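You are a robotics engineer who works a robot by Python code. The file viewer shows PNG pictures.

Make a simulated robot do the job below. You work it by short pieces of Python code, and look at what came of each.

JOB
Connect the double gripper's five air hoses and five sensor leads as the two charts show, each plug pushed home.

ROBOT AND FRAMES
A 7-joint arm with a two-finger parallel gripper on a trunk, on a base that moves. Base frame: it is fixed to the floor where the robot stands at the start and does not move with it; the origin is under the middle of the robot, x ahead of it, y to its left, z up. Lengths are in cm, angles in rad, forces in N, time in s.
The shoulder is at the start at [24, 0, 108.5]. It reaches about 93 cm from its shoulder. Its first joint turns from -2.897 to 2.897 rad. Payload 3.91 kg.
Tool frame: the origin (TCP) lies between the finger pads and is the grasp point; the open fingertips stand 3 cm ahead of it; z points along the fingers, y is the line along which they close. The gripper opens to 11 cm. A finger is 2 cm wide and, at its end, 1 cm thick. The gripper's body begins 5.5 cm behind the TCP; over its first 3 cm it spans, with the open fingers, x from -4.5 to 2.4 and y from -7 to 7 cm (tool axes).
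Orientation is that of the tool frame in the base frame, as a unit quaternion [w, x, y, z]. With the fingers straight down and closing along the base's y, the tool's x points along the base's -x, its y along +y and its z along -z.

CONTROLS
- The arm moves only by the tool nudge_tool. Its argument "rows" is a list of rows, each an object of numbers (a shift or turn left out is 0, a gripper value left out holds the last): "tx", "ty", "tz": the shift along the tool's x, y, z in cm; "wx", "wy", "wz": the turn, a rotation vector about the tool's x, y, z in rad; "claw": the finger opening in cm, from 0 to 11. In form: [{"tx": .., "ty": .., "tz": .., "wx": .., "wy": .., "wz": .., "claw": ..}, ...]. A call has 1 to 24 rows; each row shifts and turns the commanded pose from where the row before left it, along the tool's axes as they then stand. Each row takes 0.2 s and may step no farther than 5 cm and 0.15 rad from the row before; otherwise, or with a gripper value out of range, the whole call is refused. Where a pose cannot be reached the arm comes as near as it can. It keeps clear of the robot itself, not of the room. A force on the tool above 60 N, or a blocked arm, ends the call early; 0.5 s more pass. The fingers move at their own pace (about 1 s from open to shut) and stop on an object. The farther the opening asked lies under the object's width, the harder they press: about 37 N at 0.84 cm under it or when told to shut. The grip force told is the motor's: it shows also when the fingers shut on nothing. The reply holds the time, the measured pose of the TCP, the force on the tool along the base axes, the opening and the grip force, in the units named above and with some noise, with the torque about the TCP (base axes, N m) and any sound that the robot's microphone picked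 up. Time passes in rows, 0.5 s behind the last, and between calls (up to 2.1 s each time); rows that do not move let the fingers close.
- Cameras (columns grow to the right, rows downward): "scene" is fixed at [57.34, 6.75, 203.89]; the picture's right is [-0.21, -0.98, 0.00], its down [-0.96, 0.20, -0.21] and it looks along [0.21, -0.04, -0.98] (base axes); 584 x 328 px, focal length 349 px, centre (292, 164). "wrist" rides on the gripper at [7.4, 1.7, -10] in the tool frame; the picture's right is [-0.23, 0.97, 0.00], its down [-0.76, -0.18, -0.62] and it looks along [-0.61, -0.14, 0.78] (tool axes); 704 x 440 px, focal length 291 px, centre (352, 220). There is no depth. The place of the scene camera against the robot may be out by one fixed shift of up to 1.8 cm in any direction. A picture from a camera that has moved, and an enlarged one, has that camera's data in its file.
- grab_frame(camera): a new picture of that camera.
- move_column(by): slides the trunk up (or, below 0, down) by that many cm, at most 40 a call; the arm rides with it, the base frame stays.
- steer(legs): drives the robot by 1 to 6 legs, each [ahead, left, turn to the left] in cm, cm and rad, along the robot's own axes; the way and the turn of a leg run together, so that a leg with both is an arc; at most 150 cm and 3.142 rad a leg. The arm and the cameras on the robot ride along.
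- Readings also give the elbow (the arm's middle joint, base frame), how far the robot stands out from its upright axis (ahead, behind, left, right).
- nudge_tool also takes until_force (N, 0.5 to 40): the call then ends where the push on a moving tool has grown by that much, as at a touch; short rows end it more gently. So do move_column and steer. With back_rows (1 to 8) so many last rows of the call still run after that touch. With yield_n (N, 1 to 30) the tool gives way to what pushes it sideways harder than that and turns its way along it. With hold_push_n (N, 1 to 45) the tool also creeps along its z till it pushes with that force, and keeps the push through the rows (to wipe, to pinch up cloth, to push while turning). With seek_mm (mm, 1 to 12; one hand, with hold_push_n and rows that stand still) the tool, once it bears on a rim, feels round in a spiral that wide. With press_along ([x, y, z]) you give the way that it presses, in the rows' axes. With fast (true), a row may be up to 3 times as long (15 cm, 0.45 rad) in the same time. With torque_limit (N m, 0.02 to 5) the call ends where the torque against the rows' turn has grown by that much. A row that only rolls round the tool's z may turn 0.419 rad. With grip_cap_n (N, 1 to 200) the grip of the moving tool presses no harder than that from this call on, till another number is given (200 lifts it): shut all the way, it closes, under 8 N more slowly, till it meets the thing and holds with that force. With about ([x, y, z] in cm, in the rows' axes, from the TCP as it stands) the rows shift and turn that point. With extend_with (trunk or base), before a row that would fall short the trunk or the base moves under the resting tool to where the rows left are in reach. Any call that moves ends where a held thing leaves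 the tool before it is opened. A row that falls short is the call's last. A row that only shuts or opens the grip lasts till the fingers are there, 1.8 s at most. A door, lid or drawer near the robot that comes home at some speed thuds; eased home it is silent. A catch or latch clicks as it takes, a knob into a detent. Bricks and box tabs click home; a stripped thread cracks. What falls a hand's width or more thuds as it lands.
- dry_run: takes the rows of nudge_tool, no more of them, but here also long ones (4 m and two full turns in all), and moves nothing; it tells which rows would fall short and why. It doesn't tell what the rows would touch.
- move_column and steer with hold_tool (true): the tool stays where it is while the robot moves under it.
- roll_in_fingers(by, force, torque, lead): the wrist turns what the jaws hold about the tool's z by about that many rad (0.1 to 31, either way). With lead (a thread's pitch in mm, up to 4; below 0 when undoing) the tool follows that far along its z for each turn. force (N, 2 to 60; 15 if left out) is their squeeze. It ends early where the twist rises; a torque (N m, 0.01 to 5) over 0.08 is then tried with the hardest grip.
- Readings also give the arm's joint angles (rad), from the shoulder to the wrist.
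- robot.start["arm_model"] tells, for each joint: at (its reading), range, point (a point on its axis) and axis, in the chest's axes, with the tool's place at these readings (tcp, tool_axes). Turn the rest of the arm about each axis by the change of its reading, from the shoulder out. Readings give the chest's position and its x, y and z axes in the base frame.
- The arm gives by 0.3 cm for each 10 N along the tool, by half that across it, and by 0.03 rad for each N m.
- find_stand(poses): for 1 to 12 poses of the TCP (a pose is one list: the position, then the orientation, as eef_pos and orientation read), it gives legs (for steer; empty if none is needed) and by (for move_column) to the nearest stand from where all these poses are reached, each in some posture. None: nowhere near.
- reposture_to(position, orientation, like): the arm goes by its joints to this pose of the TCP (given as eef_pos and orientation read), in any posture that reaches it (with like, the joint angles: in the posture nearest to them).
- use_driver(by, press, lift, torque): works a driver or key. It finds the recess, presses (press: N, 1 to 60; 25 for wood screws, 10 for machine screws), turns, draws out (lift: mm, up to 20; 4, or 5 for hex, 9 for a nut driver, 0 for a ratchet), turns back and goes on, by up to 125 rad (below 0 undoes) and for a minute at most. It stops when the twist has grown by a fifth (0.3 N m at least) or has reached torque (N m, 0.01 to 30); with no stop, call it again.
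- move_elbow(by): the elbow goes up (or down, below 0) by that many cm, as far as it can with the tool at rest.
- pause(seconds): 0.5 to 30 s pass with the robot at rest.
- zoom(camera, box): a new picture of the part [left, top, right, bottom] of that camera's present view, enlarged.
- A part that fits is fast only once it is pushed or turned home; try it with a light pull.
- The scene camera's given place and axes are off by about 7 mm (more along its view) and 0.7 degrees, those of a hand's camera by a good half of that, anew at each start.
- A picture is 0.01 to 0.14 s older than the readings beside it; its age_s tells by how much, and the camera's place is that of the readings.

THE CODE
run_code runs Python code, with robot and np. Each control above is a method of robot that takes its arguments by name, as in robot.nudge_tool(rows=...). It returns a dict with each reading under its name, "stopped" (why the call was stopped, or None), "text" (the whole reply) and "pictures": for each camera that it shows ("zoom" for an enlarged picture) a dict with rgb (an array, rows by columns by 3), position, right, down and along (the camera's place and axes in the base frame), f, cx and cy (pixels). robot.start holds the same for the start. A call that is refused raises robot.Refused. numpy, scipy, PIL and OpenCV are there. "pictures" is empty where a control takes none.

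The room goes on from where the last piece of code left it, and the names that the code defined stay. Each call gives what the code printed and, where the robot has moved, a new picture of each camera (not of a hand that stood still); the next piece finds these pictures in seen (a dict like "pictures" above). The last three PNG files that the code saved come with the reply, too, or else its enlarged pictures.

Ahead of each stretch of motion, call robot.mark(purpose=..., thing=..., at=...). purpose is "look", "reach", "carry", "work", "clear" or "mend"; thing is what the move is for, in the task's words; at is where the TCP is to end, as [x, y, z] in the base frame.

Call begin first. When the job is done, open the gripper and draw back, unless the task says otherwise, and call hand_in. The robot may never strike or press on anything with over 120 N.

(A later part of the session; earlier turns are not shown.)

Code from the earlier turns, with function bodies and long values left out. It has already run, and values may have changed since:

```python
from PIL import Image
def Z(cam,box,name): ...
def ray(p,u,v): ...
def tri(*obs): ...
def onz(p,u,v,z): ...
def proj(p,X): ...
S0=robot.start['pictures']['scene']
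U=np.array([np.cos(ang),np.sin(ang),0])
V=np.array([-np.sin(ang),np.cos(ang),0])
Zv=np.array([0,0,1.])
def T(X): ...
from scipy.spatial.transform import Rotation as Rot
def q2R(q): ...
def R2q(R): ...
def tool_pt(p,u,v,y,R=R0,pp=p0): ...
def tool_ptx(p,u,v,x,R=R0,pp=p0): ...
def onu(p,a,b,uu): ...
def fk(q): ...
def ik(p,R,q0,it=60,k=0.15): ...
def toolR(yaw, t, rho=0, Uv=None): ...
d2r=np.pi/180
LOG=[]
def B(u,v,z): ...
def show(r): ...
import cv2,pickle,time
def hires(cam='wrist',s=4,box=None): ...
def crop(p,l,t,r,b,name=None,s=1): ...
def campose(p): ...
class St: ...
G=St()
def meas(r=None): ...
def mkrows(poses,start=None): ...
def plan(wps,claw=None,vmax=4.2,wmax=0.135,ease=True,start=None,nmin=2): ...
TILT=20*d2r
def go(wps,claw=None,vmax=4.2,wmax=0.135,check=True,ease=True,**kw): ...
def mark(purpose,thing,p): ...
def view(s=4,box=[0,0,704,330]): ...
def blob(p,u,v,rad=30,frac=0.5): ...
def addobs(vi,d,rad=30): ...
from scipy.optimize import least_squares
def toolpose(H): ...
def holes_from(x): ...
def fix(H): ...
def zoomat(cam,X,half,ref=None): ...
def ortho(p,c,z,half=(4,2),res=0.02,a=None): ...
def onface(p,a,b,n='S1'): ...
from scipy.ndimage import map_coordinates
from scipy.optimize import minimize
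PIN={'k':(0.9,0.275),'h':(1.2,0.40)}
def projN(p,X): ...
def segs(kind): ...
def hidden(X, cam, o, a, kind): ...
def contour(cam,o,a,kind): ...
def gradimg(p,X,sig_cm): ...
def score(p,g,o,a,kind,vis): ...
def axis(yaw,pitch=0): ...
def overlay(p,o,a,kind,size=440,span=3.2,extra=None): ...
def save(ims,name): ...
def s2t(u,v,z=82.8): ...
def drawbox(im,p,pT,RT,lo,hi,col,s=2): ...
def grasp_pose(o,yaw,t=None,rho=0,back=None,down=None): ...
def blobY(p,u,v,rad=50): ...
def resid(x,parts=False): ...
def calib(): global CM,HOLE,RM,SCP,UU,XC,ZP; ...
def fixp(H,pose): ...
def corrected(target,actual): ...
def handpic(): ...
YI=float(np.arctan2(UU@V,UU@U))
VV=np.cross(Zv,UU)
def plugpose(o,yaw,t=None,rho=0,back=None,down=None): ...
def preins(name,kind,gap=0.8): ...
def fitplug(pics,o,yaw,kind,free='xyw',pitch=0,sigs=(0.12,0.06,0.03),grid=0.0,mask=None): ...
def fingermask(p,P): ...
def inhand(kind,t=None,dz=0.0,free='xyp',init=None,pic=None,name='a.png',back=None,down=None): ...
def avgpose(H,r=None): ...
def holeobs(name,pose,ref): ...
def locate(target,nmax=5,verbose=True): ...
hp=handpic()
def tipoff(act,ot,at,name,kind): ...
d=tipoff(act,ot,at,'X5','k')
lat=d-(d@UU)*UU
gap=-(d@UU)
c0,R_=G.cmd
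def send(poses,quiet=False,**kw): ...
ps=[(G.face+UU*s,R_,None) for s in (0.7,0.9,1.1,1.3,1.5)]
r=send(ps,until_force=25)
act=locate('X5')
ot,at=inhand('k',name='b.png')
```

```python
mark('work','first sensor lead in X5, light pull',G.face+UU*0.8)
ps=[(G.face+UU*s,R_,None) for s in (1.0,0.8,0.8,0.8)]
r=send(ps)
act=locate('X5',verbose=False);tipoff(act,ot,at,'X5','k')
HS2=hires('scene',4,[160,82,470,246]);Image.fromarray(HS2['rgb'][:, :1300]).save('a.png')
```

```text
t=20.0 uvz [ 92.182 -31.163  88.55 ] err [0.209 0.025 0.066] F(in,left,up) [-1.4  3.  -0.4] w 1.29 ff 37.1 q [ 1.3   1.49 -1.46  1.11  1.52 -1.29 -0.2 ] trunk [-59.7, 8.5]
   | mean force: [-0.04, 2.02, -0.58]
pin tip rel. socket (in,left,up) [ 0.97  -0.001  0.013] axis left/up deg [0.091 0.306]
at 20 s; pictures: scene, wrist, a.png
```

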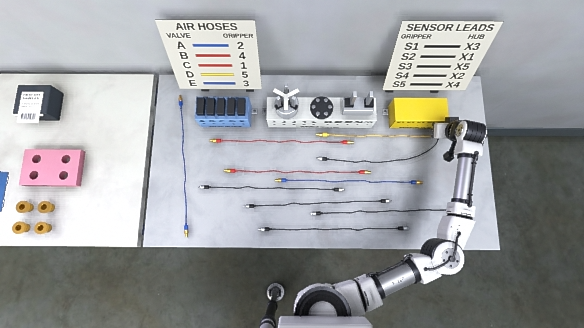

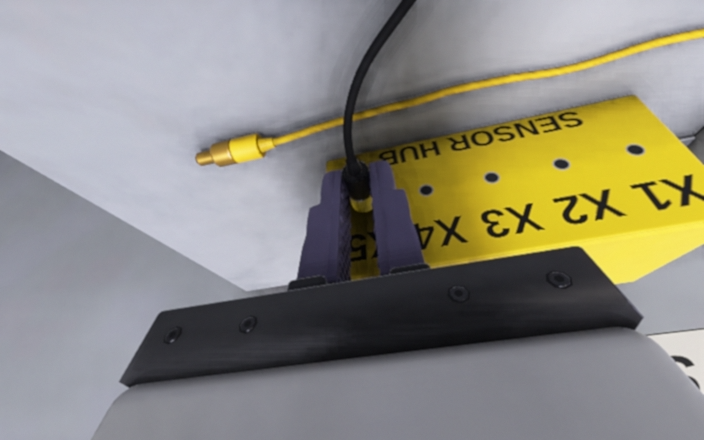

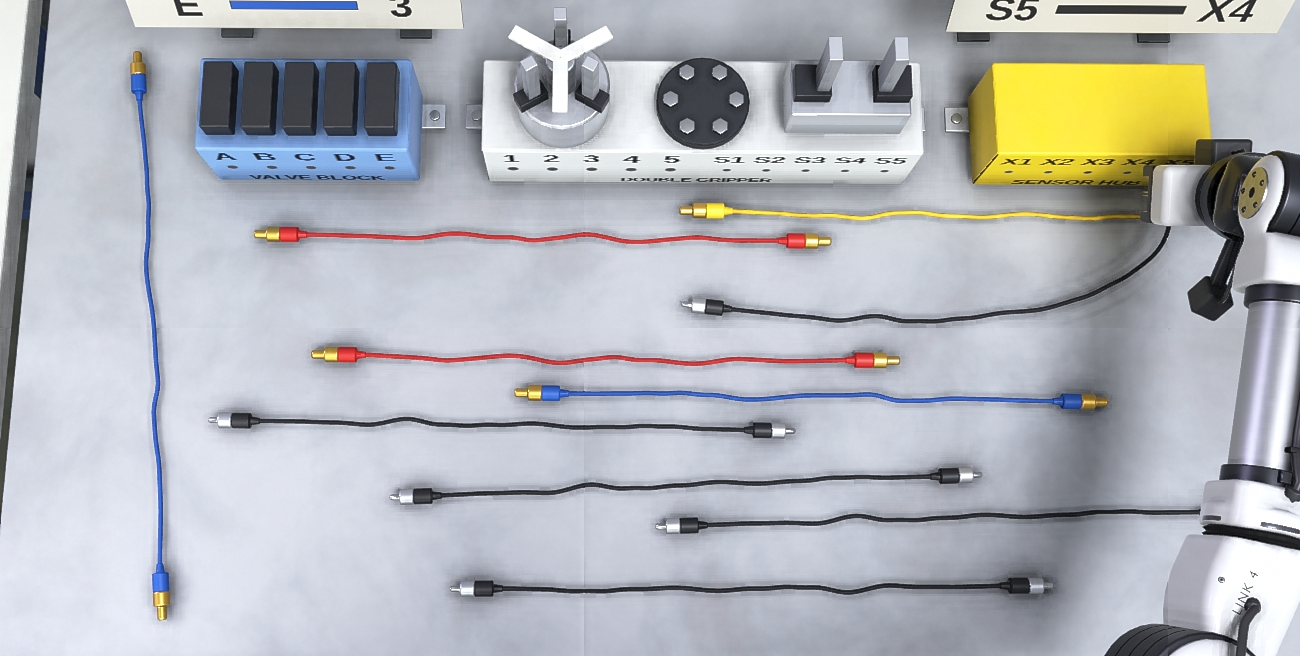

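```python
ps=[(G.face+UU*s,R_,None) for s in (0.55,0.55,0.55)]
r=send(ps)
act=locate('X5',verbose=False);tipoff(act,ot,at,'X5','k')
import itertools
def FT(X):  # face frame: (depth behind face, v, z)
    X=np.atleast_2d(X);return np.stack([(X-HOLE['S1'])@UU,X@V,X[:,2]],1)
BOX=[(0,8,36,54.1,80,90.35),(0.8,7.5,36.5,53.5,80,93.8),(0,9,-8.6,29.3,80,90.35),(1.4,7.6,-6.6,3.2,80,95),(3,6,-6.5,3,80,100.5),(0,8,-33.3,-14.7,80,90.35),(12,30,32,62,80,130),(12,30,-36,-10,80,130)]
CYL=[(4.5,23.3,3.5,100.5),(4.5,10.4,3.1,92.2)]
def boxpts(lo,hi,st=0.8):
    g=[np.linspace(a,b,max(2,int((b-a)/st)+2)) for a,b in zip(lo,hi)];return np.array(list(itertools.product(*g)))
th=np.linspace(0,2*np.pi,16,endpoint=False)
BODY=np.vstack([boxpts((-2.4,-5.4,-12),(2.4,5.4,-5.5)),boxpts((-4.5,-1.8,-12),(-2.4,1.8,-5.5)),np.array([[4.5*np.cos(a),4.5*np.sin(a),z] for a in th for z in np.arange(-26,-11,1.5)]),boxpts((6.8,0,-13),(10,3.2,-9.5))])
def fingers(w): return np.vstack([boxpts((-1,s*(w/2),0),(1,s*(w/2+1.0),3),0.5) for s in(1,-1)]+[boxpts((-1,s*(w/2),-5.5),(1,s*(w/2+1.5),0)) for s in(1,-1)])
def clearance(p,R,w=3):
    out=[]
    for P in (BODY,fingers(w)):
        Q=FT(p+P@R.T);m=9
        for b in BOX:
            d=np.maximum(np.array(b[0::2])-Q,Q-np.array(b[1::2]));m=min(m,np.where(d.max(1)>0,np.linalg.norm(np.maximum(d,0),axis=1),d.max(1)).min())
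        for c in CYL:
            d=np.stack([np.hypot(Q[:,0]-c[0],Q[:,1]-c[1])-c[2],Q[:,2]-c[3]],1);m=min(m,np.where(d.max(1)>0,np.linalg.norm(np.maximum(d,0),axis=1),d.max(1)).min())
        out.append(m)
    out.append((p+fingers(w)@R.T)[:,2].min()-(ZP-0.7))
    return np.round(out,2)
def pathclear(ps,w=3): return np.min([clearance(p,R,w) for p,R,_ in ps],axis=0)
def scenefit(u,v,yaw,kind,name='c.png',grid=0.45,z=None):
    """u,v: collar front, roughly"""
    o=B(u,v,ZP if z is None else z);zz=zoomat('scene',o,48)
    o,y_,_,sc=fitplug([zz],o,yaw*d2r,kind,grid=grid);print('scene fit',T(o),round(y_/d2r,1),round(sc,2))
    if name: save([overlay(zz,o,axis(y_),kind,500,6)],name)
    return o,y_
o,yw=scenefit(90.5,49.3,90,'h')
for t,rho in[(20,0),(15,-5),(15,-7),(10,-5)]:
    print(t,rho,clearance(*grasp_pose(o,yw,t*d2r,rho*d2r,down=0.2),2.6),'insert',clearance(*grasp_pose(HOLE['B'],YI,t*d2r,down=0.2),2.2),clearance(*grasp_pose(HOLE['2'],YI,t*d2r,down=0.2),2.2))
```

```text
t=20.8 uvz [ 92.154 -31.128  88.44 ] err [ 0.431  0.057 -0.044] F(in,left,up) [ 7.2  0.4 -0.3] w 1.29 ff 37.4 q [ 1.31  1.49 -1.46  1.12  1.52 -1.28 -0.2 ] trunk [-59.7, 8.5]
   | mean force: [6.7, -0.71, -0.44]
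pin tip rel. socket (in,left,up) [0.976 0.008 0.002] axis left/up deg [0.064 0.825]
scene fit [90.406 49.367 82.544] 88.9 0.56
20 0 [-0.14  2.43  0.16] insert [1.66 0.51 3.47] [1.13 0.51 3.47]
15 -5 [0.53 2.67 0.04] insert [1.23 0.48 3.55] [0.31 0.48 3.55]
15 -7 [ 0.83  2.77 -0.04] insert [1.23 0.48 3.55] [0.31 0.48 3.55]
10 -5 [0.68 2.68 0.13] insert [0.89 0.46 3.64] [-0.5   0.47  3.63]
at 21 s; pictures: scene, wrist, c.png
```

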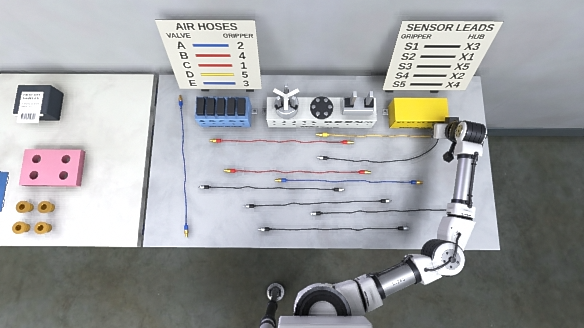

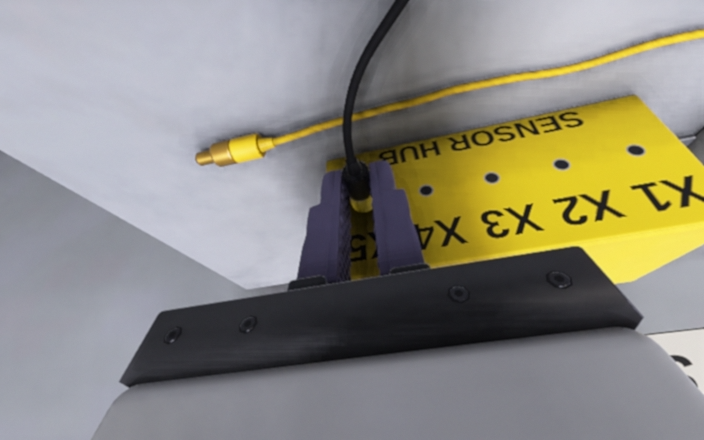

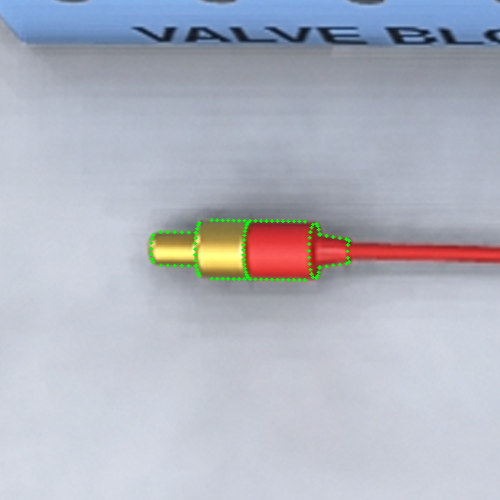

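```python
OPEN=2.6
def runps(ps,w=None,**kw):
    assert len(ps)<=24,len(ps)
    d=robot.dry_run(rows=mkrows(ps))
    if 'every row is in reach' not in d['text']: raise RuntimeError('DRY: '+d['text'])
    cl=pathclear(ps,w or OPEN);print('rows',len(ps),'clearance body/fingers/table',cl)
    if cl[0]<0.15 or cl[1]<0.1: raise RuntimeError('clearance')
    return send(ps,**kw)
def release(thing,neutral):
    R=G.cmd[1];up=neutral-R[:,2]*3.2-UU*0.3
    mark('clear',thing,up)
    return send([(neutral,R,None),(neutral,R,2.3),(neutral-R[:,2]*1.0,R,None),(up,R,None)])
def pregrasp(o,yw,t,rho,down,h=3.6):
    pg,Rg=grasp_pose(o,yw,t,rho,down=down);return pg,(pg-h*Rg[:,2],Rg)
G.job=dict(o=o,yw=yw,t=15*d2r,rho=-5*d2r,down=0.2,kind='h')
release('first sensor lead in X5',G.face+UU*0.8)
J=G.job;pg,pre=pregrasp(J['o'],J['yw'],J['t'],J['rho'],J['down'])
mark('reach','first red hose, left plug',pg)
ps=plan([(B(86.5,-20,93.5),toolR(10*d2r,TILT)),(B(86,30,93),toolR(75*d2r,16*d2r)),pre],claw=OPEN,vmax=4.6)
r=runps(ps)
```

```text
t=22.2 uvz [ 90.673 -31.134  91.36 ] err [ 0.095  0.037 -0.131] F(in,left,up) [-0.3  0.8  0.3] w 2.28 ff 0.0 q [ 1.34  1.52 -1.43  1.17  1.53 -1.34 -0.18] trunk [-59.7, 8.5]
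rows 19 clearance body/fingers/table [1.65 2.98 3.51]
t=26.4 uvz [89.707 46.373 88.76 ] err [-0.1    0.153  0.064] F(in,left,up) [-0.5 -0.2  0.4] w 2.57 ff 0.0 q [ 0.25  1.55 -1.54  1.52  1.54 -1.32 -0.3 ] trunk [-59.7, 8.5]
at 26 s; pictures: scene, wrist
```

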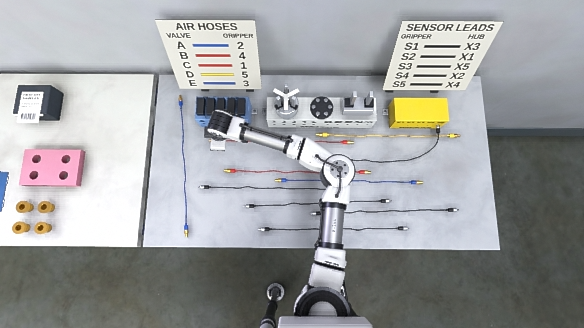

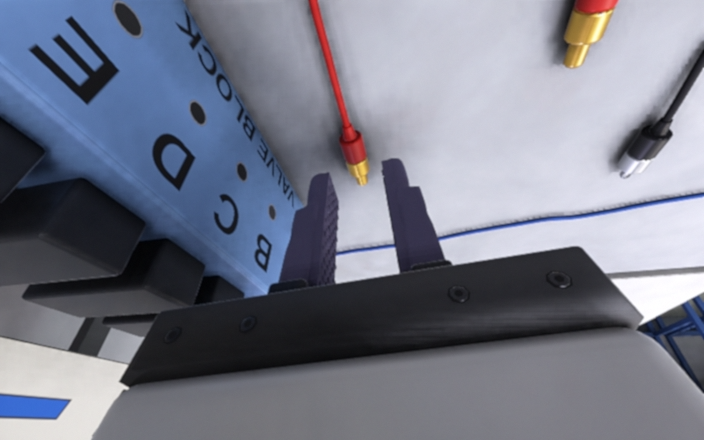

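```python
def refine(name='a.png',grid=0.3,free='xyw',holes=None):
    J=G.job;ref=robot.grab_frame(camera='wrist')['pictures']['wrist']
    act=avgpose(ref) if holes is None else locate(holes)
    u,v=proj(fixp(ref,act),J['o']-1.2*axis(J['yw']))
    z=robot.zoom(camera='wrist',box=[float(u-88),float(max(0,v-55)),float(u+88),float(max(0,v-55)+110)])['pictures']['zoom'];P=fixp(z,act)
    o,yw,pt,sc=fitplug([P],J['o'],J['yw'],J['kind'],free,pitch=J.get('pt',0),sigs=(0.1,0.05,0.025),grid=grid)
    print('wrist fit',T(o),'yaw %.1f pitch %.1f score %.2f'%(yw/d2r,pt/d2r,sc),'moved',T(o-J['o']),'actual-cmd',T(act[0]-G.cmd[0]))
    if name: save([overlay(P,o,axis(yw,pt),J['kind'],500,3.5)],name)
    J['act']=act;J['fit']=(o,yw,pt,sc);return o,yw,sc
def grasp():
    J=G.job;o,yw,pt,sc=J['fit']
    tg=corrected(grasp_pose(o,yw,J['t'],J['rho'],down=J['down']),J['act'])
    ps=plan([tg],claw=None,vmax=1.6)+[(tg[0],tg[1],0.0)]
    r=send(ps);J['o']=o;J['yw']=yw
    hp=handpic();p,R=avgpose(hp);want=grasp_pose(o,yw,J['t'],J['rho'],down=J['down'])
    J['dz']=float(np.clip(0.6*(want[0]-p)[2],-0.2,0.2));print('tool minus wanted',T(p-want[0]))
    J['ot'],J['at']=inhand(J['kind'],J['t'],dz=J['dz'],down=J['down'],pic=hp,name='b.png');J['ih']=G.ih
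    return r
o,yw,sc=refine(holes='C')
if sc>0.45 and np.linalg.norm(o-G.job['o'])<0.5: grasp()
```

```text
sockets seen {'C': ([0.01, -0.11, 0.45], 48), 'B': ([0.03, -0.1, 0.44], 48), 'D': ([-0.01, -0.13, 0.45], 48), 'E': ([-0.04, -0.13, 0.45], 48)} 
 pose shift [-0.056 -0.047 -0.036] [ 0.62   0.084 -0.961] res [-0.4  0.  -0.1  0.3  0.4 -0.3  0.2 -0.2]
wrist fit [90.397 49.388 82.544] yaw 89.0 pitch 0.0 score 0.58 moved [-0.01   0.021  0.   ] actual-cmd [-0.152  0.103 -0.007]
t=28.2 uvz [90.177 47.096 85.29 ] err [-0.098  0.032  0.051] F(in,left,up) [-1.6 -0.3  0.6] w 1.28 ff 37.0 q [ 0.22  1.49 -1.57  1.48  1.49 -1.28 -0.32] trunk [-59.7, 8.5]
tool minus wanted [ 0.069 -0.07  -0.012]
in hand: front (along,left,up) [ 0.139 -0.015  0.003] yaw 0.0 pitch -0.2 score 0.29
at 28 s; pictures: scene, wrist, a.png, b.png
```

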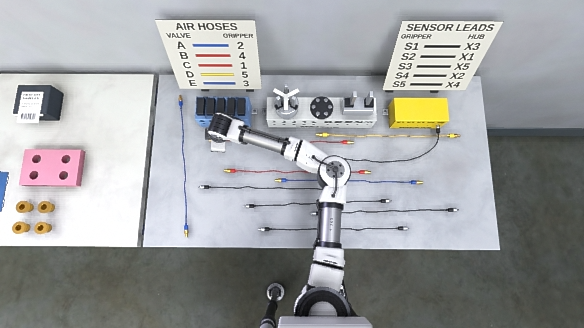

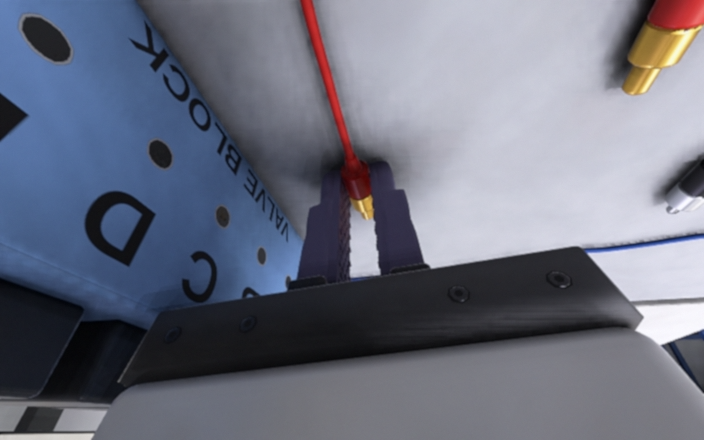

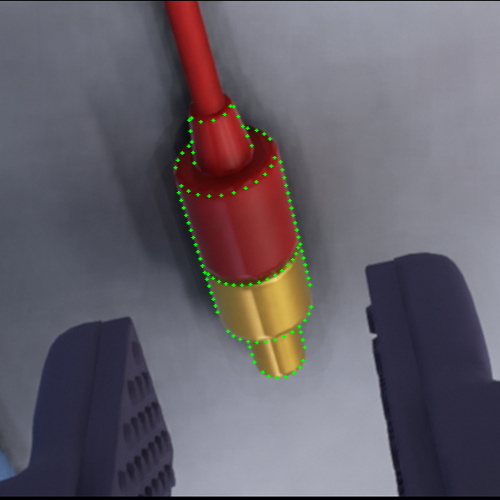

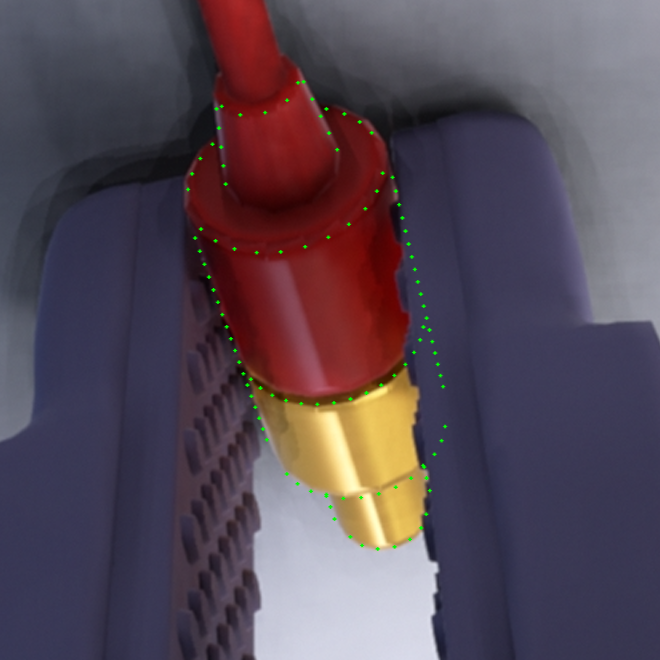

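```python
def held(o,yaw,rho=0,pitch=0):
    """tool pose that puts the held plug's collar front at o, pointing along yaw"""
    J=G.job;R=toolR(yaw,J['t']-J['ih'][2]+pitch,rho);return o-R@J['ot'],R
def carry(name,thing,vias,gap=0.8,vmax=3.0,wmax=0.125):
    J=G.job;J['sock']=name;J['thing']=thing
    pre=held(preins(name,J['kind'],gap),YI)
    mark('carry',thing+' for '+name,pre[0])
    ps=plan([held(B(*v[:3]),v[3]*d2r,(v[4] if len(v)>4 else 0)*d2r) for v in vias]+[pre],vmax=vmax,wmax=wmax)
    if len(ps)>24:
        d=robot.dry_run(rows=mkrows(ps[::2]+[ps[-1]]))
        if 'every row is in reach' not in d['text']: raise RuntimeError('DRY: '+d['text'])
        h=len(ps)//2;runps(ps[:h],1.4);ps=ps[h:]
    r=runps(ps,1.4);return aim()
def aim():
    J=G.job;act=locate(J['sock'],verbose=False);print('sockets seen',list(G.obs))
    J['ot'],J['at']=inhand(J['kind'],J['t'],dz=J['dz'],down=J['down'],init=J['ih'],name='b.png')
    dch=np.linalg.norm(G.ih[0]-J['ih'][0]);J['ih2']=G.ih
    d=tipoff(act,J['ot'],J['at'],J['sock'],J['kind']);J['d']=d
    G.face=G.cmd[0]-d;return d
d=carry('B','first red hose, plug',[(89.9,49.6,85.2,85,-4),(91.2,49.6,86,45)])
```

```text
rows 15 clearance body/fingers/table [1.61 2.62 1.47]
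t=31.7 uvz [91.225 48.473 88.64 ] err [-0.02  -0.043  0.097] F(in,left,up) [ 0.2  1.1 -0.4] w 1.28 ff 37.3 q [ 0.07  1.62 -1.61  1.41  1.36 -1.48  1.36] trunk [-59.7, 8.5]
sockets seen ['B', 'A', 'D', 'E', '1']
in hand: front (along,left,up) [ 0.143 -0.011  0.001] yaw 0.0 pitch -0.3 score 0.27
pin tip rel. socket (in,left,up) [-0.882  0.036 -0.03 ] axis left/up deg [ 0.052 -0.091]
at 32 s; pictures: scene, wrist, b.png
```

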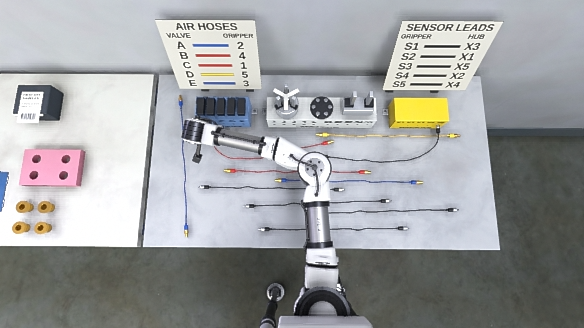

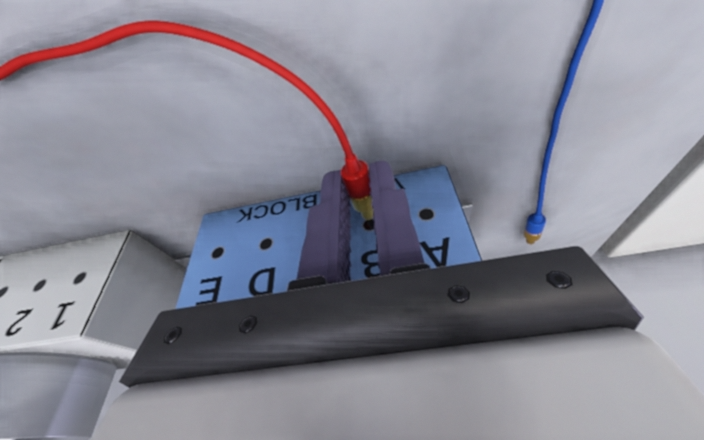

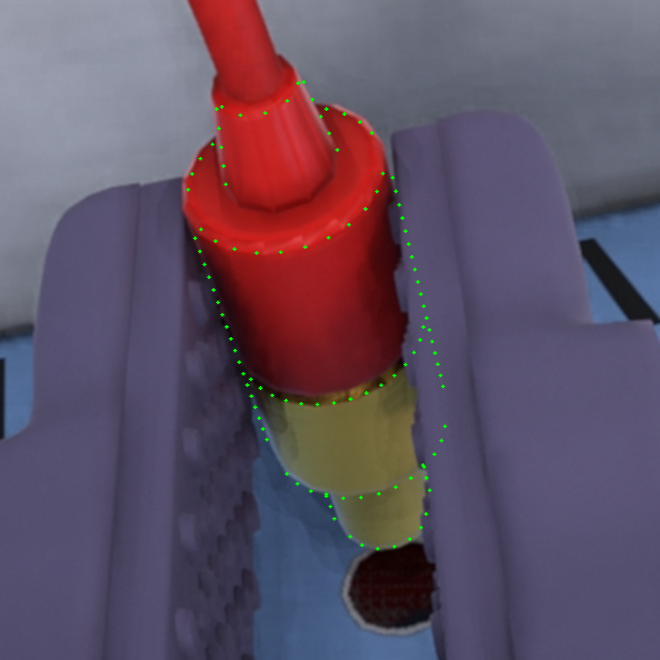

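```python
def depth():
    J=G.job;act=locate(J['sock'],verbose=False);ot,at=inhand(J['kind'],J['t'],dz=J['dz'],down=J['down'],init=J['ih'],name='b.png')
    return tipoff(act,ot,at,J['sock'],J['kind'])@UU
def push(extra=0.7,lim=26):
    J=G.job;L=PIN[J['kind']][0];R=G.cmd[1]
    mark('work',J['thing']+', push home in '+J['sock'],G.face+UU*L)
    ss=[-0.45,-0.15]+list(np.linspace(0.15,L+extra,6))
    r=send([(G.face+UU*s,R,None) for s in ss],until_force=lim)
    J['snap']='heard' in r['text'];J['depth']=depth();J['Fpush']=float(np.dot(r['ft_force'],UU));return J['snap'] and J['depth']>L-0.06
def pull():
    J=G.job;L=PIN[J['kind']][0];R=G.cmd[1]
    s_now=(G.cmd[0]-G.face)@UU;s0=s_now+J['Fpush']/25.0-0.03     # where the hand is unloaded
    s0=float(np.clip(s0,L-0.25,L+0.3));J['neutral']=G.face+UU*s0
    mark('work',J['thing']+' in '+J['sock']+', light pull',G.face+UU*L)
    r=send([(G.face+UU*s,R,None) for s in (s0,s0-0.24,s0-0.24,s0-0.24)])
    dp=depth();F=float(np.dot(r['mean force'],UU));print('pull N %.1f'%F,'depth change %.2f'%(dp-J['depth']))
    J['ok']=F>1.5 and dp>L-0.08;print('HOLDS' if J['ok'] else 'CHECK');return J['ok']
if push(): pull()
```

```text
t=33.6 uvz [93.403 48.422 88.69 ] err [-0.624 -0.026  0.118] F(in,left,up) [-14.6  -5.1  -0.7] w 1.28 ff 37.5 q [ 0.04  1.6  -1.6   1.3   1.38 -1.48  1.28] trunk [-59.7, 8.5]
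   | heard: snap
in hand: front (along,left,up) [ 0.13  -0.01  -0.012] yaw 0.0 pitch -0.8 score 0.26
pin tip rel. socket (in,left,up) [ 1.294 -0.016 -0.052] axis left/up deg [ 0.019 -1.584]
t=34.4 uvz [93.447 48.36  88.61 ] err [ 0.275 -0.098  0.038] F(in,left,up) [ 3.5 -0.8 -0.5] w 1.28 ff 37.1 q [ 0.05  1.6  -1.6   1.33  1.35 -1.47  1.3 ] trunk [-59.7, 8.5]
   | mean force: [3.13, -2.31, -0.53]
in hand: front (along,left,up) [ 0.13  -0.008 -0.012] yaw 0.0 pitch -0.8 score 0.26
pin tip rel. socket (in,left,up) [ 1.29  -0.017 -0.035] axis left/up deg [-0.022 -0.426]
pull N 3.6 depth change -0.00
HOLDS
at 34 s; pictures: scene, wrist, b.png
```

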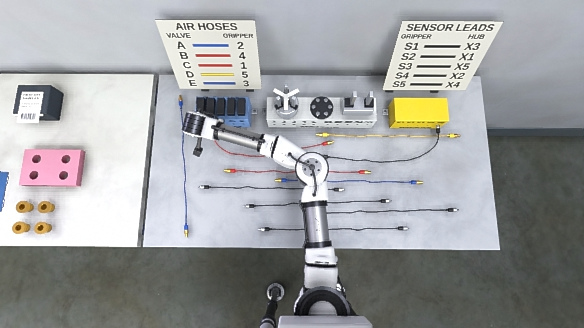

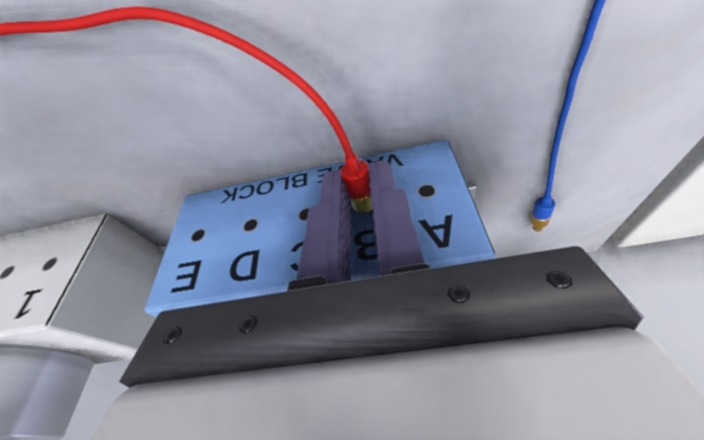

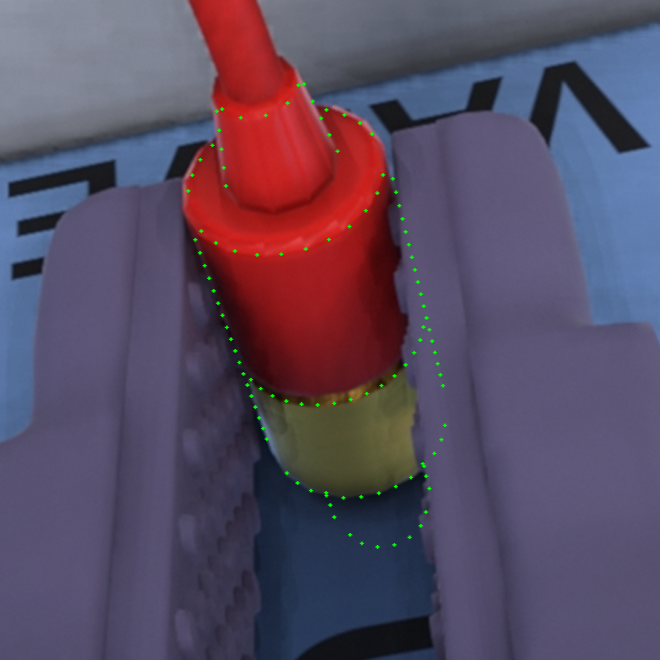

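```python
def tablemap(u0=54,u1=100,v0=-45,v1=66,res=0.08,name='m.png',cam='scene',z=None):
    z=ZP if z is None else z
    cs=np.array([B(u,v,z) for u in(u0,u1) for v in(v0,v1)])
    if cam=='scene':
        q=projN(fix(S0),cs);H=fix(hires('scene',4,[max(0,q[:,0].min()-1),max(0,q[:,1].min()-1),min(584,q[:,0].max()+1),min(328,q[:,1].max()+1)]))
    else: H=cam
    im=ortho(H,B((u0+u1)/2,(v0+v1)/2,z),z,((v1-v0)/2,(u1-u0)/2),res).copy()
    stp=5
    for v in range(int(np.ceil(v0/stp))*stp,int(v1)+1,stp):
        x=int((v1-v)/res);cv2.line(im,(x,0),(x,8),(255,0,0),1);cv2.line(im,(x,im.shape[0]-8),(x,im.shape[0]),(255,0,0),1);cv2.putText(im,str(v),(x-10,im.shape[0]-12),0,0.4,(160,0,0),1,cv2.LINE_AA)
        for u in range(int(np.ceil(u0/stp))*stp,int(u1)+1,stp): cv2.circle(im,(x,int((u1-u)/res)),1,(0,140,0),-1)
    for u in range(int(np.ceil(u0/stp))*stp,int(u1)+1,stp):
        y=int((u1-u)/res);cv2.line(im,(0,y),(8,y),(255,0,0),1);cv2.putText(im,str(u),(10,y+4),0,0.4,(160,0,0),1,cv2.LINE_AA)
    Image.fromarray(im).save(name);G.map=(u1,v1,res)
def px(x,y): u1,v1,res=G.map;return u1-y*res,v1-x*res
def pxplug(front,back,kind,**kw):
    """front: pixel of the collar's front, back: pixel further back on the plug's axis"""
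    a=np.array(px(*front));b=np.array(px(*back));return scenefit(a[0],a[1],np.degrees(np.arctan2(*(a-b)[::-1])),kind,**kw)
tablemap()
```

```text
at 34 s; pictures: m.png
```

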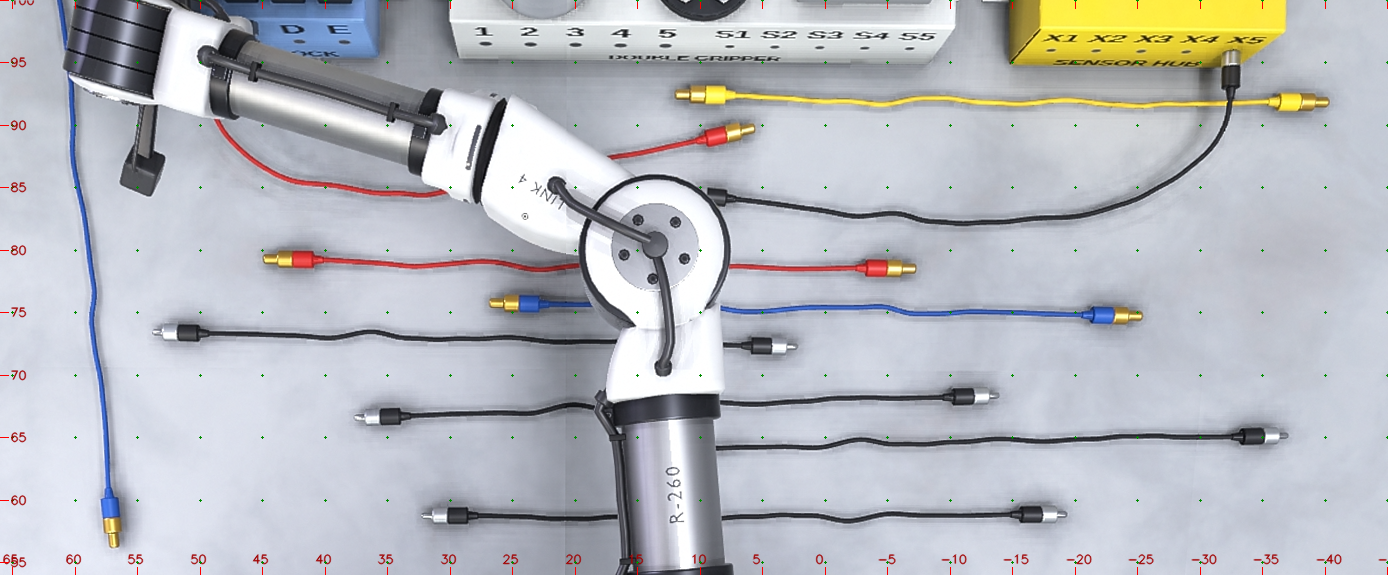

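```python
OPEN=2.3
def newjob(o,yw,kind,t=20,rho=0,down=0.25):
    J=dict(o=o,yw=yw,t=t*d2r,rho=rho*d2r,down=down,kind=kind)
    print('clearance at grasp',clearance(*grasp_pose(o,yw,J['t'],J['rho'],down=down),OPEN));return J
def reach(Jn,thing,vias=(),h=3.6,vmax=4.4):
    """let go of the seated plug, then travel to above the next one"""
    J=G.job;pg,pre=pregrasp(Jn['o'],Jn['yw'],Jn['t'],Jn['rho'],Jn['down'],h)
    R=G.cmd[1];up=J['neutral']-R[:,2]*3.2-UU*0.3
    wps=[(B(*v[:3]),toolR(v[3]*d2r,Jn['t'])) for v in vias]+[pre]
    ps=plan(wps,claw=OPEN,vmax=vmax,start=(up,R));cl=pathclear(ps,OPEN)
    chk=[(up,R,None)]+(ps if len(ps)<23 else ps[::2]+[ps[-1]])+[(pg,pre[1],None)]
    d=robot.dry_run(rows=mkrows(chk))
    if 'every row is in reach' not in d['text']: raise RuntimeError('DRY: '+d['text'])
    if cl[0]<0.15 or cl[1]<0.1: raise RuntimeError('clearance %s'%cl)
    release(J['thing']+' in '+J['sock'],J['neutral'])
    G.job=Jn;mark('reach',thing,pg)
    if len(ps)>24: runps(ps[:len(ps)//2]);ps=ps[len(ps)//2:]
    return runps(ps)
o,yw=pxplug((741,131),(706,138),'h')
Jn=newjob(o,yw,'h')
reach(Jn,'first red hose, right plug',[(87.5,33,92.5,-35)])
refine();
```

```text
scene fit [89.515  6.768 82.544] -77.7 0.54
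clearance at grasp [1.12 3.39 0.11]
t=36.0 uvz [92.216 48.478 91.74 ] err [-0.058  0.009  0.079] F(in,left,up) [ 0.6 -0.6  0.3] w 2.26 ff 0.3 q [ 0.06  1.64 -1.57  1.38  1.38 -1.51  1.33] trunk [-59.7, 8.5]
rows 12 clearance body/fingers/table [3.28 2.18 3.49]
t=38.9 uvz [88.898 10.418 88.53 ] err [0.176 0.028 0.034] F(in,left,up) [-0.5  0.1  0.4] w 2.26 ff 0.0 q [ 0.83  1.64 -1.64  1.83  1.37 -1.73  2.33] trunk [-59.7, 8.5]
wrist fit [89.436  6.595 82.544] yaw -77.3 pitch 0.0 score 0.59 moved [-0.079 -0.173  0.   ] actual-cmd [ 0.15  -0.024  0.022]
at 39 s; pictures: scene, wrist, c.png, a.png
```

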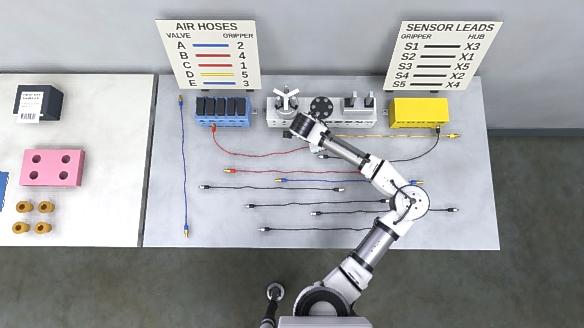

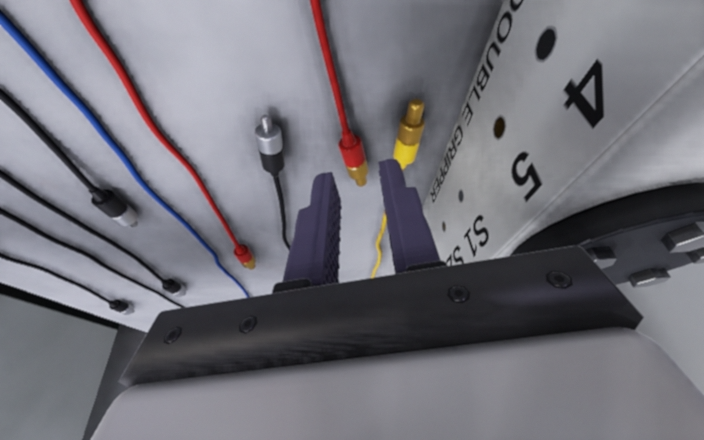

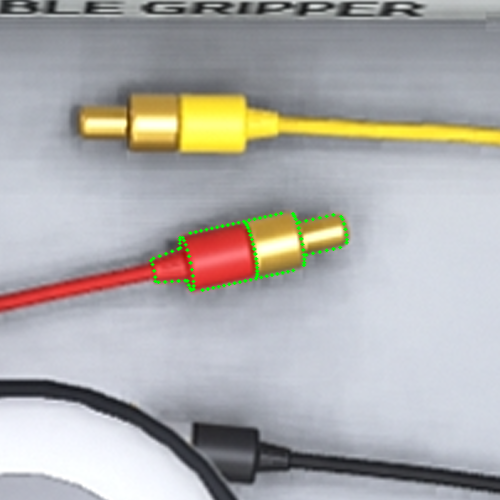

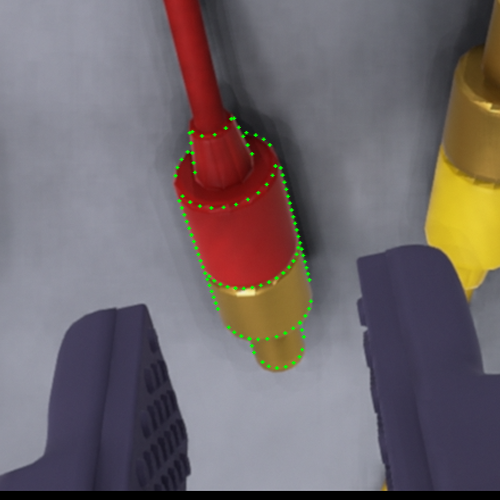

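```python
r=grasp()
if 1.15<r['gripper_width']<1.45:
    d=carry('4','first red hose, plug',[(89.5,7.8,85.2,-72),(91,13,86.2,-35)])
```

```text
t=40.6 uvz [88.845  9.221 85.06 ] err [ 0.102  0.186 -0.032] F(in,left,up) [-0.4  0.4  2.1] w 1.28 ff 37.3 q [ 0.85  1.6  -1.7   1.83  1.31 -1.68  2.32] trunk [-59.7, 8.5]
tool minus wanted [-0.046  0.186 -0.011]
in hand: front (along,left,up) [ 0.037 -0.008  0.042] yaw 0.0 pitch 1.5 score 0.27
rows 13 clearance body/fingers/table [2.14 2.55 1.42]
t=43.6 uvz [90.857 16.474 88.41 ] err [ 0.05  -0.033 -0.033] F(in,left,up) [-0.4  0.1  0.2] w 1.28 ff 36.7 q [ 0.89  1.65 -1.63  1.94  1.34 -1.34  1.09] trunk [-59.7, 8.5]
sockets seen ['4', '3', '2', 'S1', '1']
in hand: front (along,left,up) [ 0.109 -0.006  0.023] yaw 0.0 pitch 0.7 score 0.31
pin tip rel. socket (in,left,up) [-0.724  0.041 -0.104] axis left/up deg [ 0.146 -0.88 ]
at 44 s; pictures: scene, wrist, b.png
```

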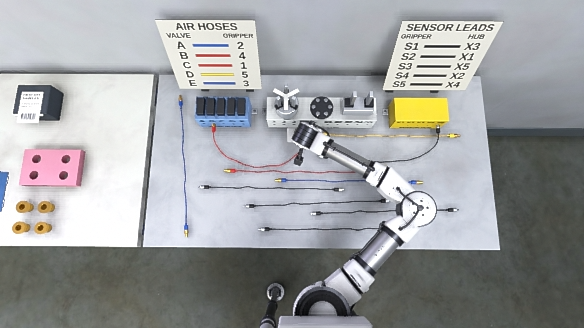

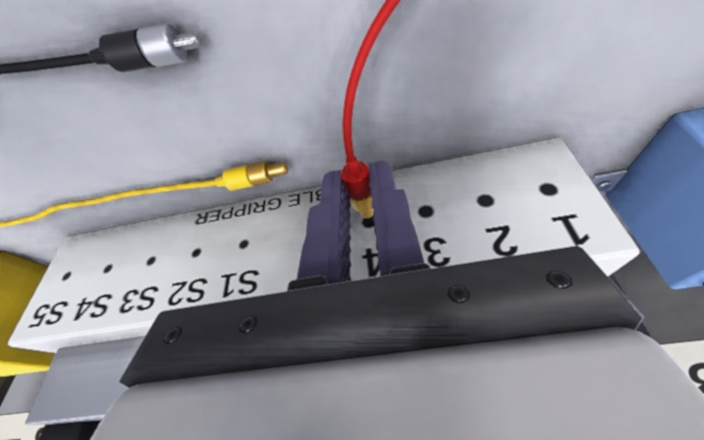

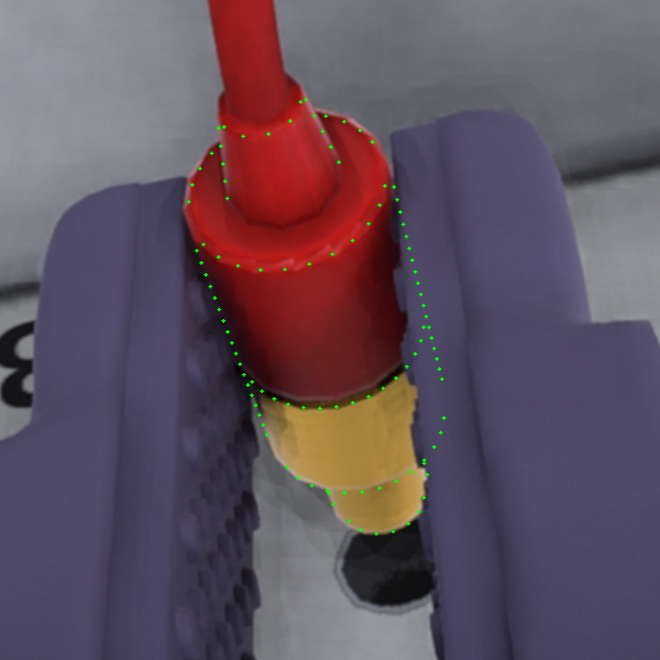

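```python
def held(o,yaw,rho=0,pitch=0):
    J=G.job;pt=J['ih'][2];pt=pt if abs(pt)>2.2*d2r else 0
    R=toolR(yaw,J['t']-pt+pitch,rho);return o-R@J['ot'],R
if push(): pull()
tablemap()
```

```text
t=45.5 uvz [92.865 16.408 88.59 ] err [-0.566 -0.028  0.043] F(in,left,up) [-15.4  -2.3   0.1] w 1.28 ff 37.3 q [ 0.85  1.64 -1.62  1.85  1.35 -1.35  1.03] trunk [-59.7, 8.5]
   | heard: snap
in hand: front (along,left,up) [ 0.105 -0.015  0.008] yaw 0.0 pitch 0.1 score 0.30
pin tip rel. socket (in,left,up) [ 1.294  0.003 -0.05 ] axis left/up deg [ 0.079 -2.218]
t=46.3 uvz [92.814 16.407 88.54 ] err [ 0.268 -0.039 -0.007] F(in,left,up) [ 4.2 -0.1 -0.6] w 1.28 ff 37.1 q [ 0.86  1.64 -1.62  1.87  1.34 -1.34  1.05] trunk [-59.7, 8.5]
   | mean force: [4.6, -0.66, -1.21]
in hand: front (along,left,up) [ 0.105 -0.015  0.01 ] yaw 0.0 pitch 0.2 score 0.29
pin tip rel. socket (in,left,up) [ 1.293  0.004 -0.035] axis left/up deg [ 0.02  -1.188]
pull N 4.6 depth change -0.00
HOLDS
at 46 s; pictures: scene, wrist, b.png, m.png
```

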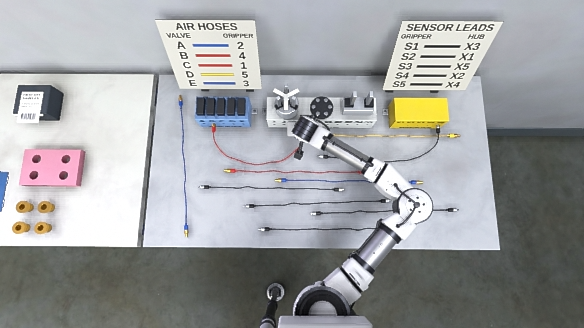

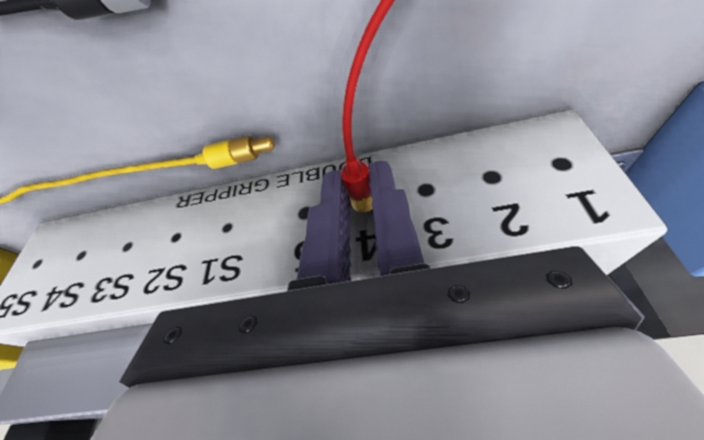

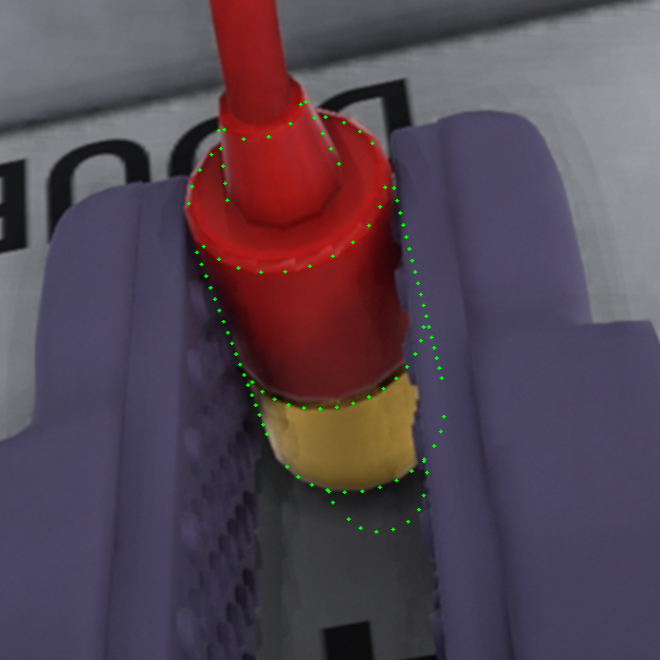

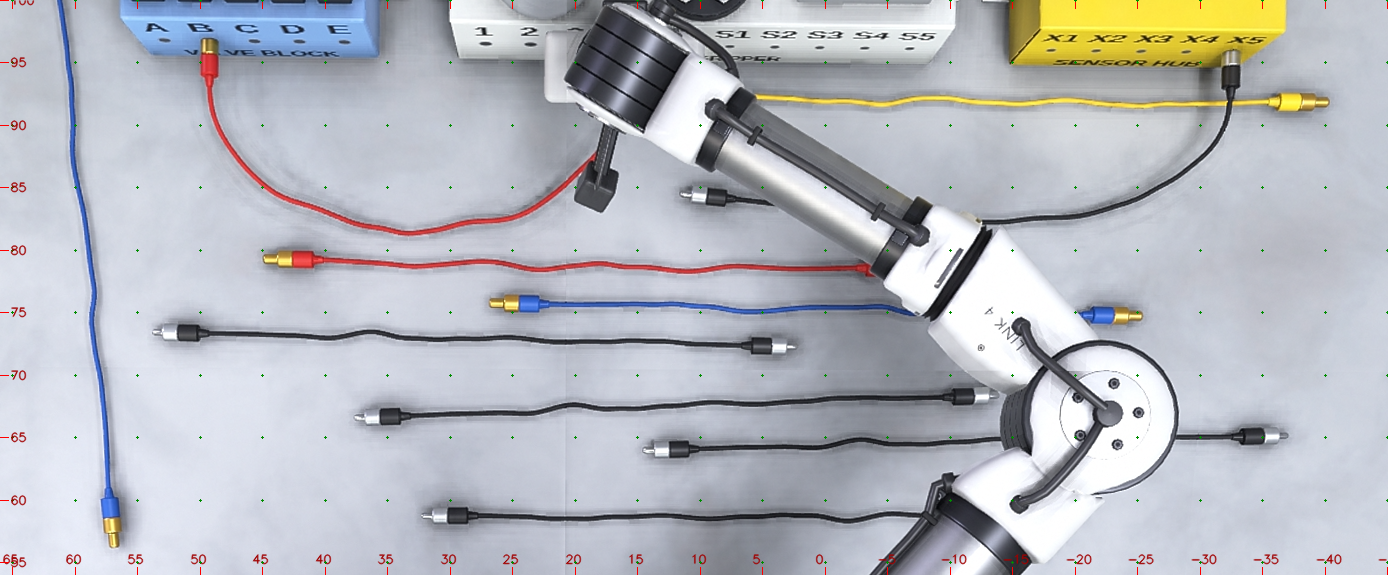

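```python
o,yw=pxplug((278,259),(313,259),'h')
reach(newjob(o,yw,'h'),'second red hose, left plug',[(84,29,92,50)])
o,yw,sc=refine()
if sc>0.45 and np.linalg.norm(o-G.job['o'])<0.5:
    r=grasp()
    if 1.15<r['gripper_width']<1.45:
        d=carry('C','second red hose, plug',[(79.6,44,85.5,85),(86,46,87.5,35),(91,45.2,86.3,5)])
```

```text
scene fit [79.27  43.75  82.544] 89.5 0.56
clearance at grasp [9.   9.   0.11]
t=47.8 uvz [91.587 16.455 91.63 ] err [ 0.119 -0.004  0.049] F(in,left,up) [-0.3 -0.3 -0.1] w 2.26 ff 0.1 q [ 0.89  1.67 -1.57  1.92  1.38 -1.38  1.06] trunk [-59.7, 8.5]
rows 13 clearance body/fingers/table [4.18 2.37 3.49]
t=50.8 uvz [79.269 40.098 88.3  ] err [ 0.032  0.055 -0.196] F(in,left,up) [0.  0.4 0.3] w 2.26 ff 0.0 q [ 0.53  1.55 -1.57  1.97  1.6  -1.24 -0.15] trunk [-59.7, 8.5]
wrist fit [79.341 43.838 82.544] yaw 89.2 pitch 0.0 score 0.59 moved [0.071 0.088 0.   ] actual-cmd [ 0.117  0.079 -0.213]
t=52.4 uvz [79.339 41.411 85.34 ] err [0.15  0.127 0.014] F(in,left,up) [-0.8 -0.1 -0.5] w 1.29 ff 36.9 q [ 0.5   1.5  -1.62  1.95  1.53 -1.21 -0.12] trunk [-59.7, 8.5]
tool minus wanted [ 0.086 -0.01   0.188]
in hand: front (along,left,up) [ 0.077 -0.011 -0.111] yaw 0.0 pitch 0.1 score 0.28
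rows 15 clearance body/fingers/table [3.33 2.59 1.75]
t=55.9 uvz [90.984 45.069 88.54 ] err [-0.042  0.055  0.005] F(in,left,up) [0.5 0.2 0.3] w 1.28 ff 36.9 q [ 0.18  1.62 -1.64  1.57  1.28 -1.45  1.43] trunk [-59.7, 8.5]
sockets seen ['C', 'A', 'E', '1', '2']
in hand: front (along,left,up) [ 0.071 -0.011 -0.102] yaw 0.0 pitch 0.5 score 0.27
pin tip rel. socket (in,left,up) [-0.978  0.131 -0.088] axis left/up deg [0.052 0.468]
at 56 s; pictures: scene, wrist, c.png, a.png, b.png
```

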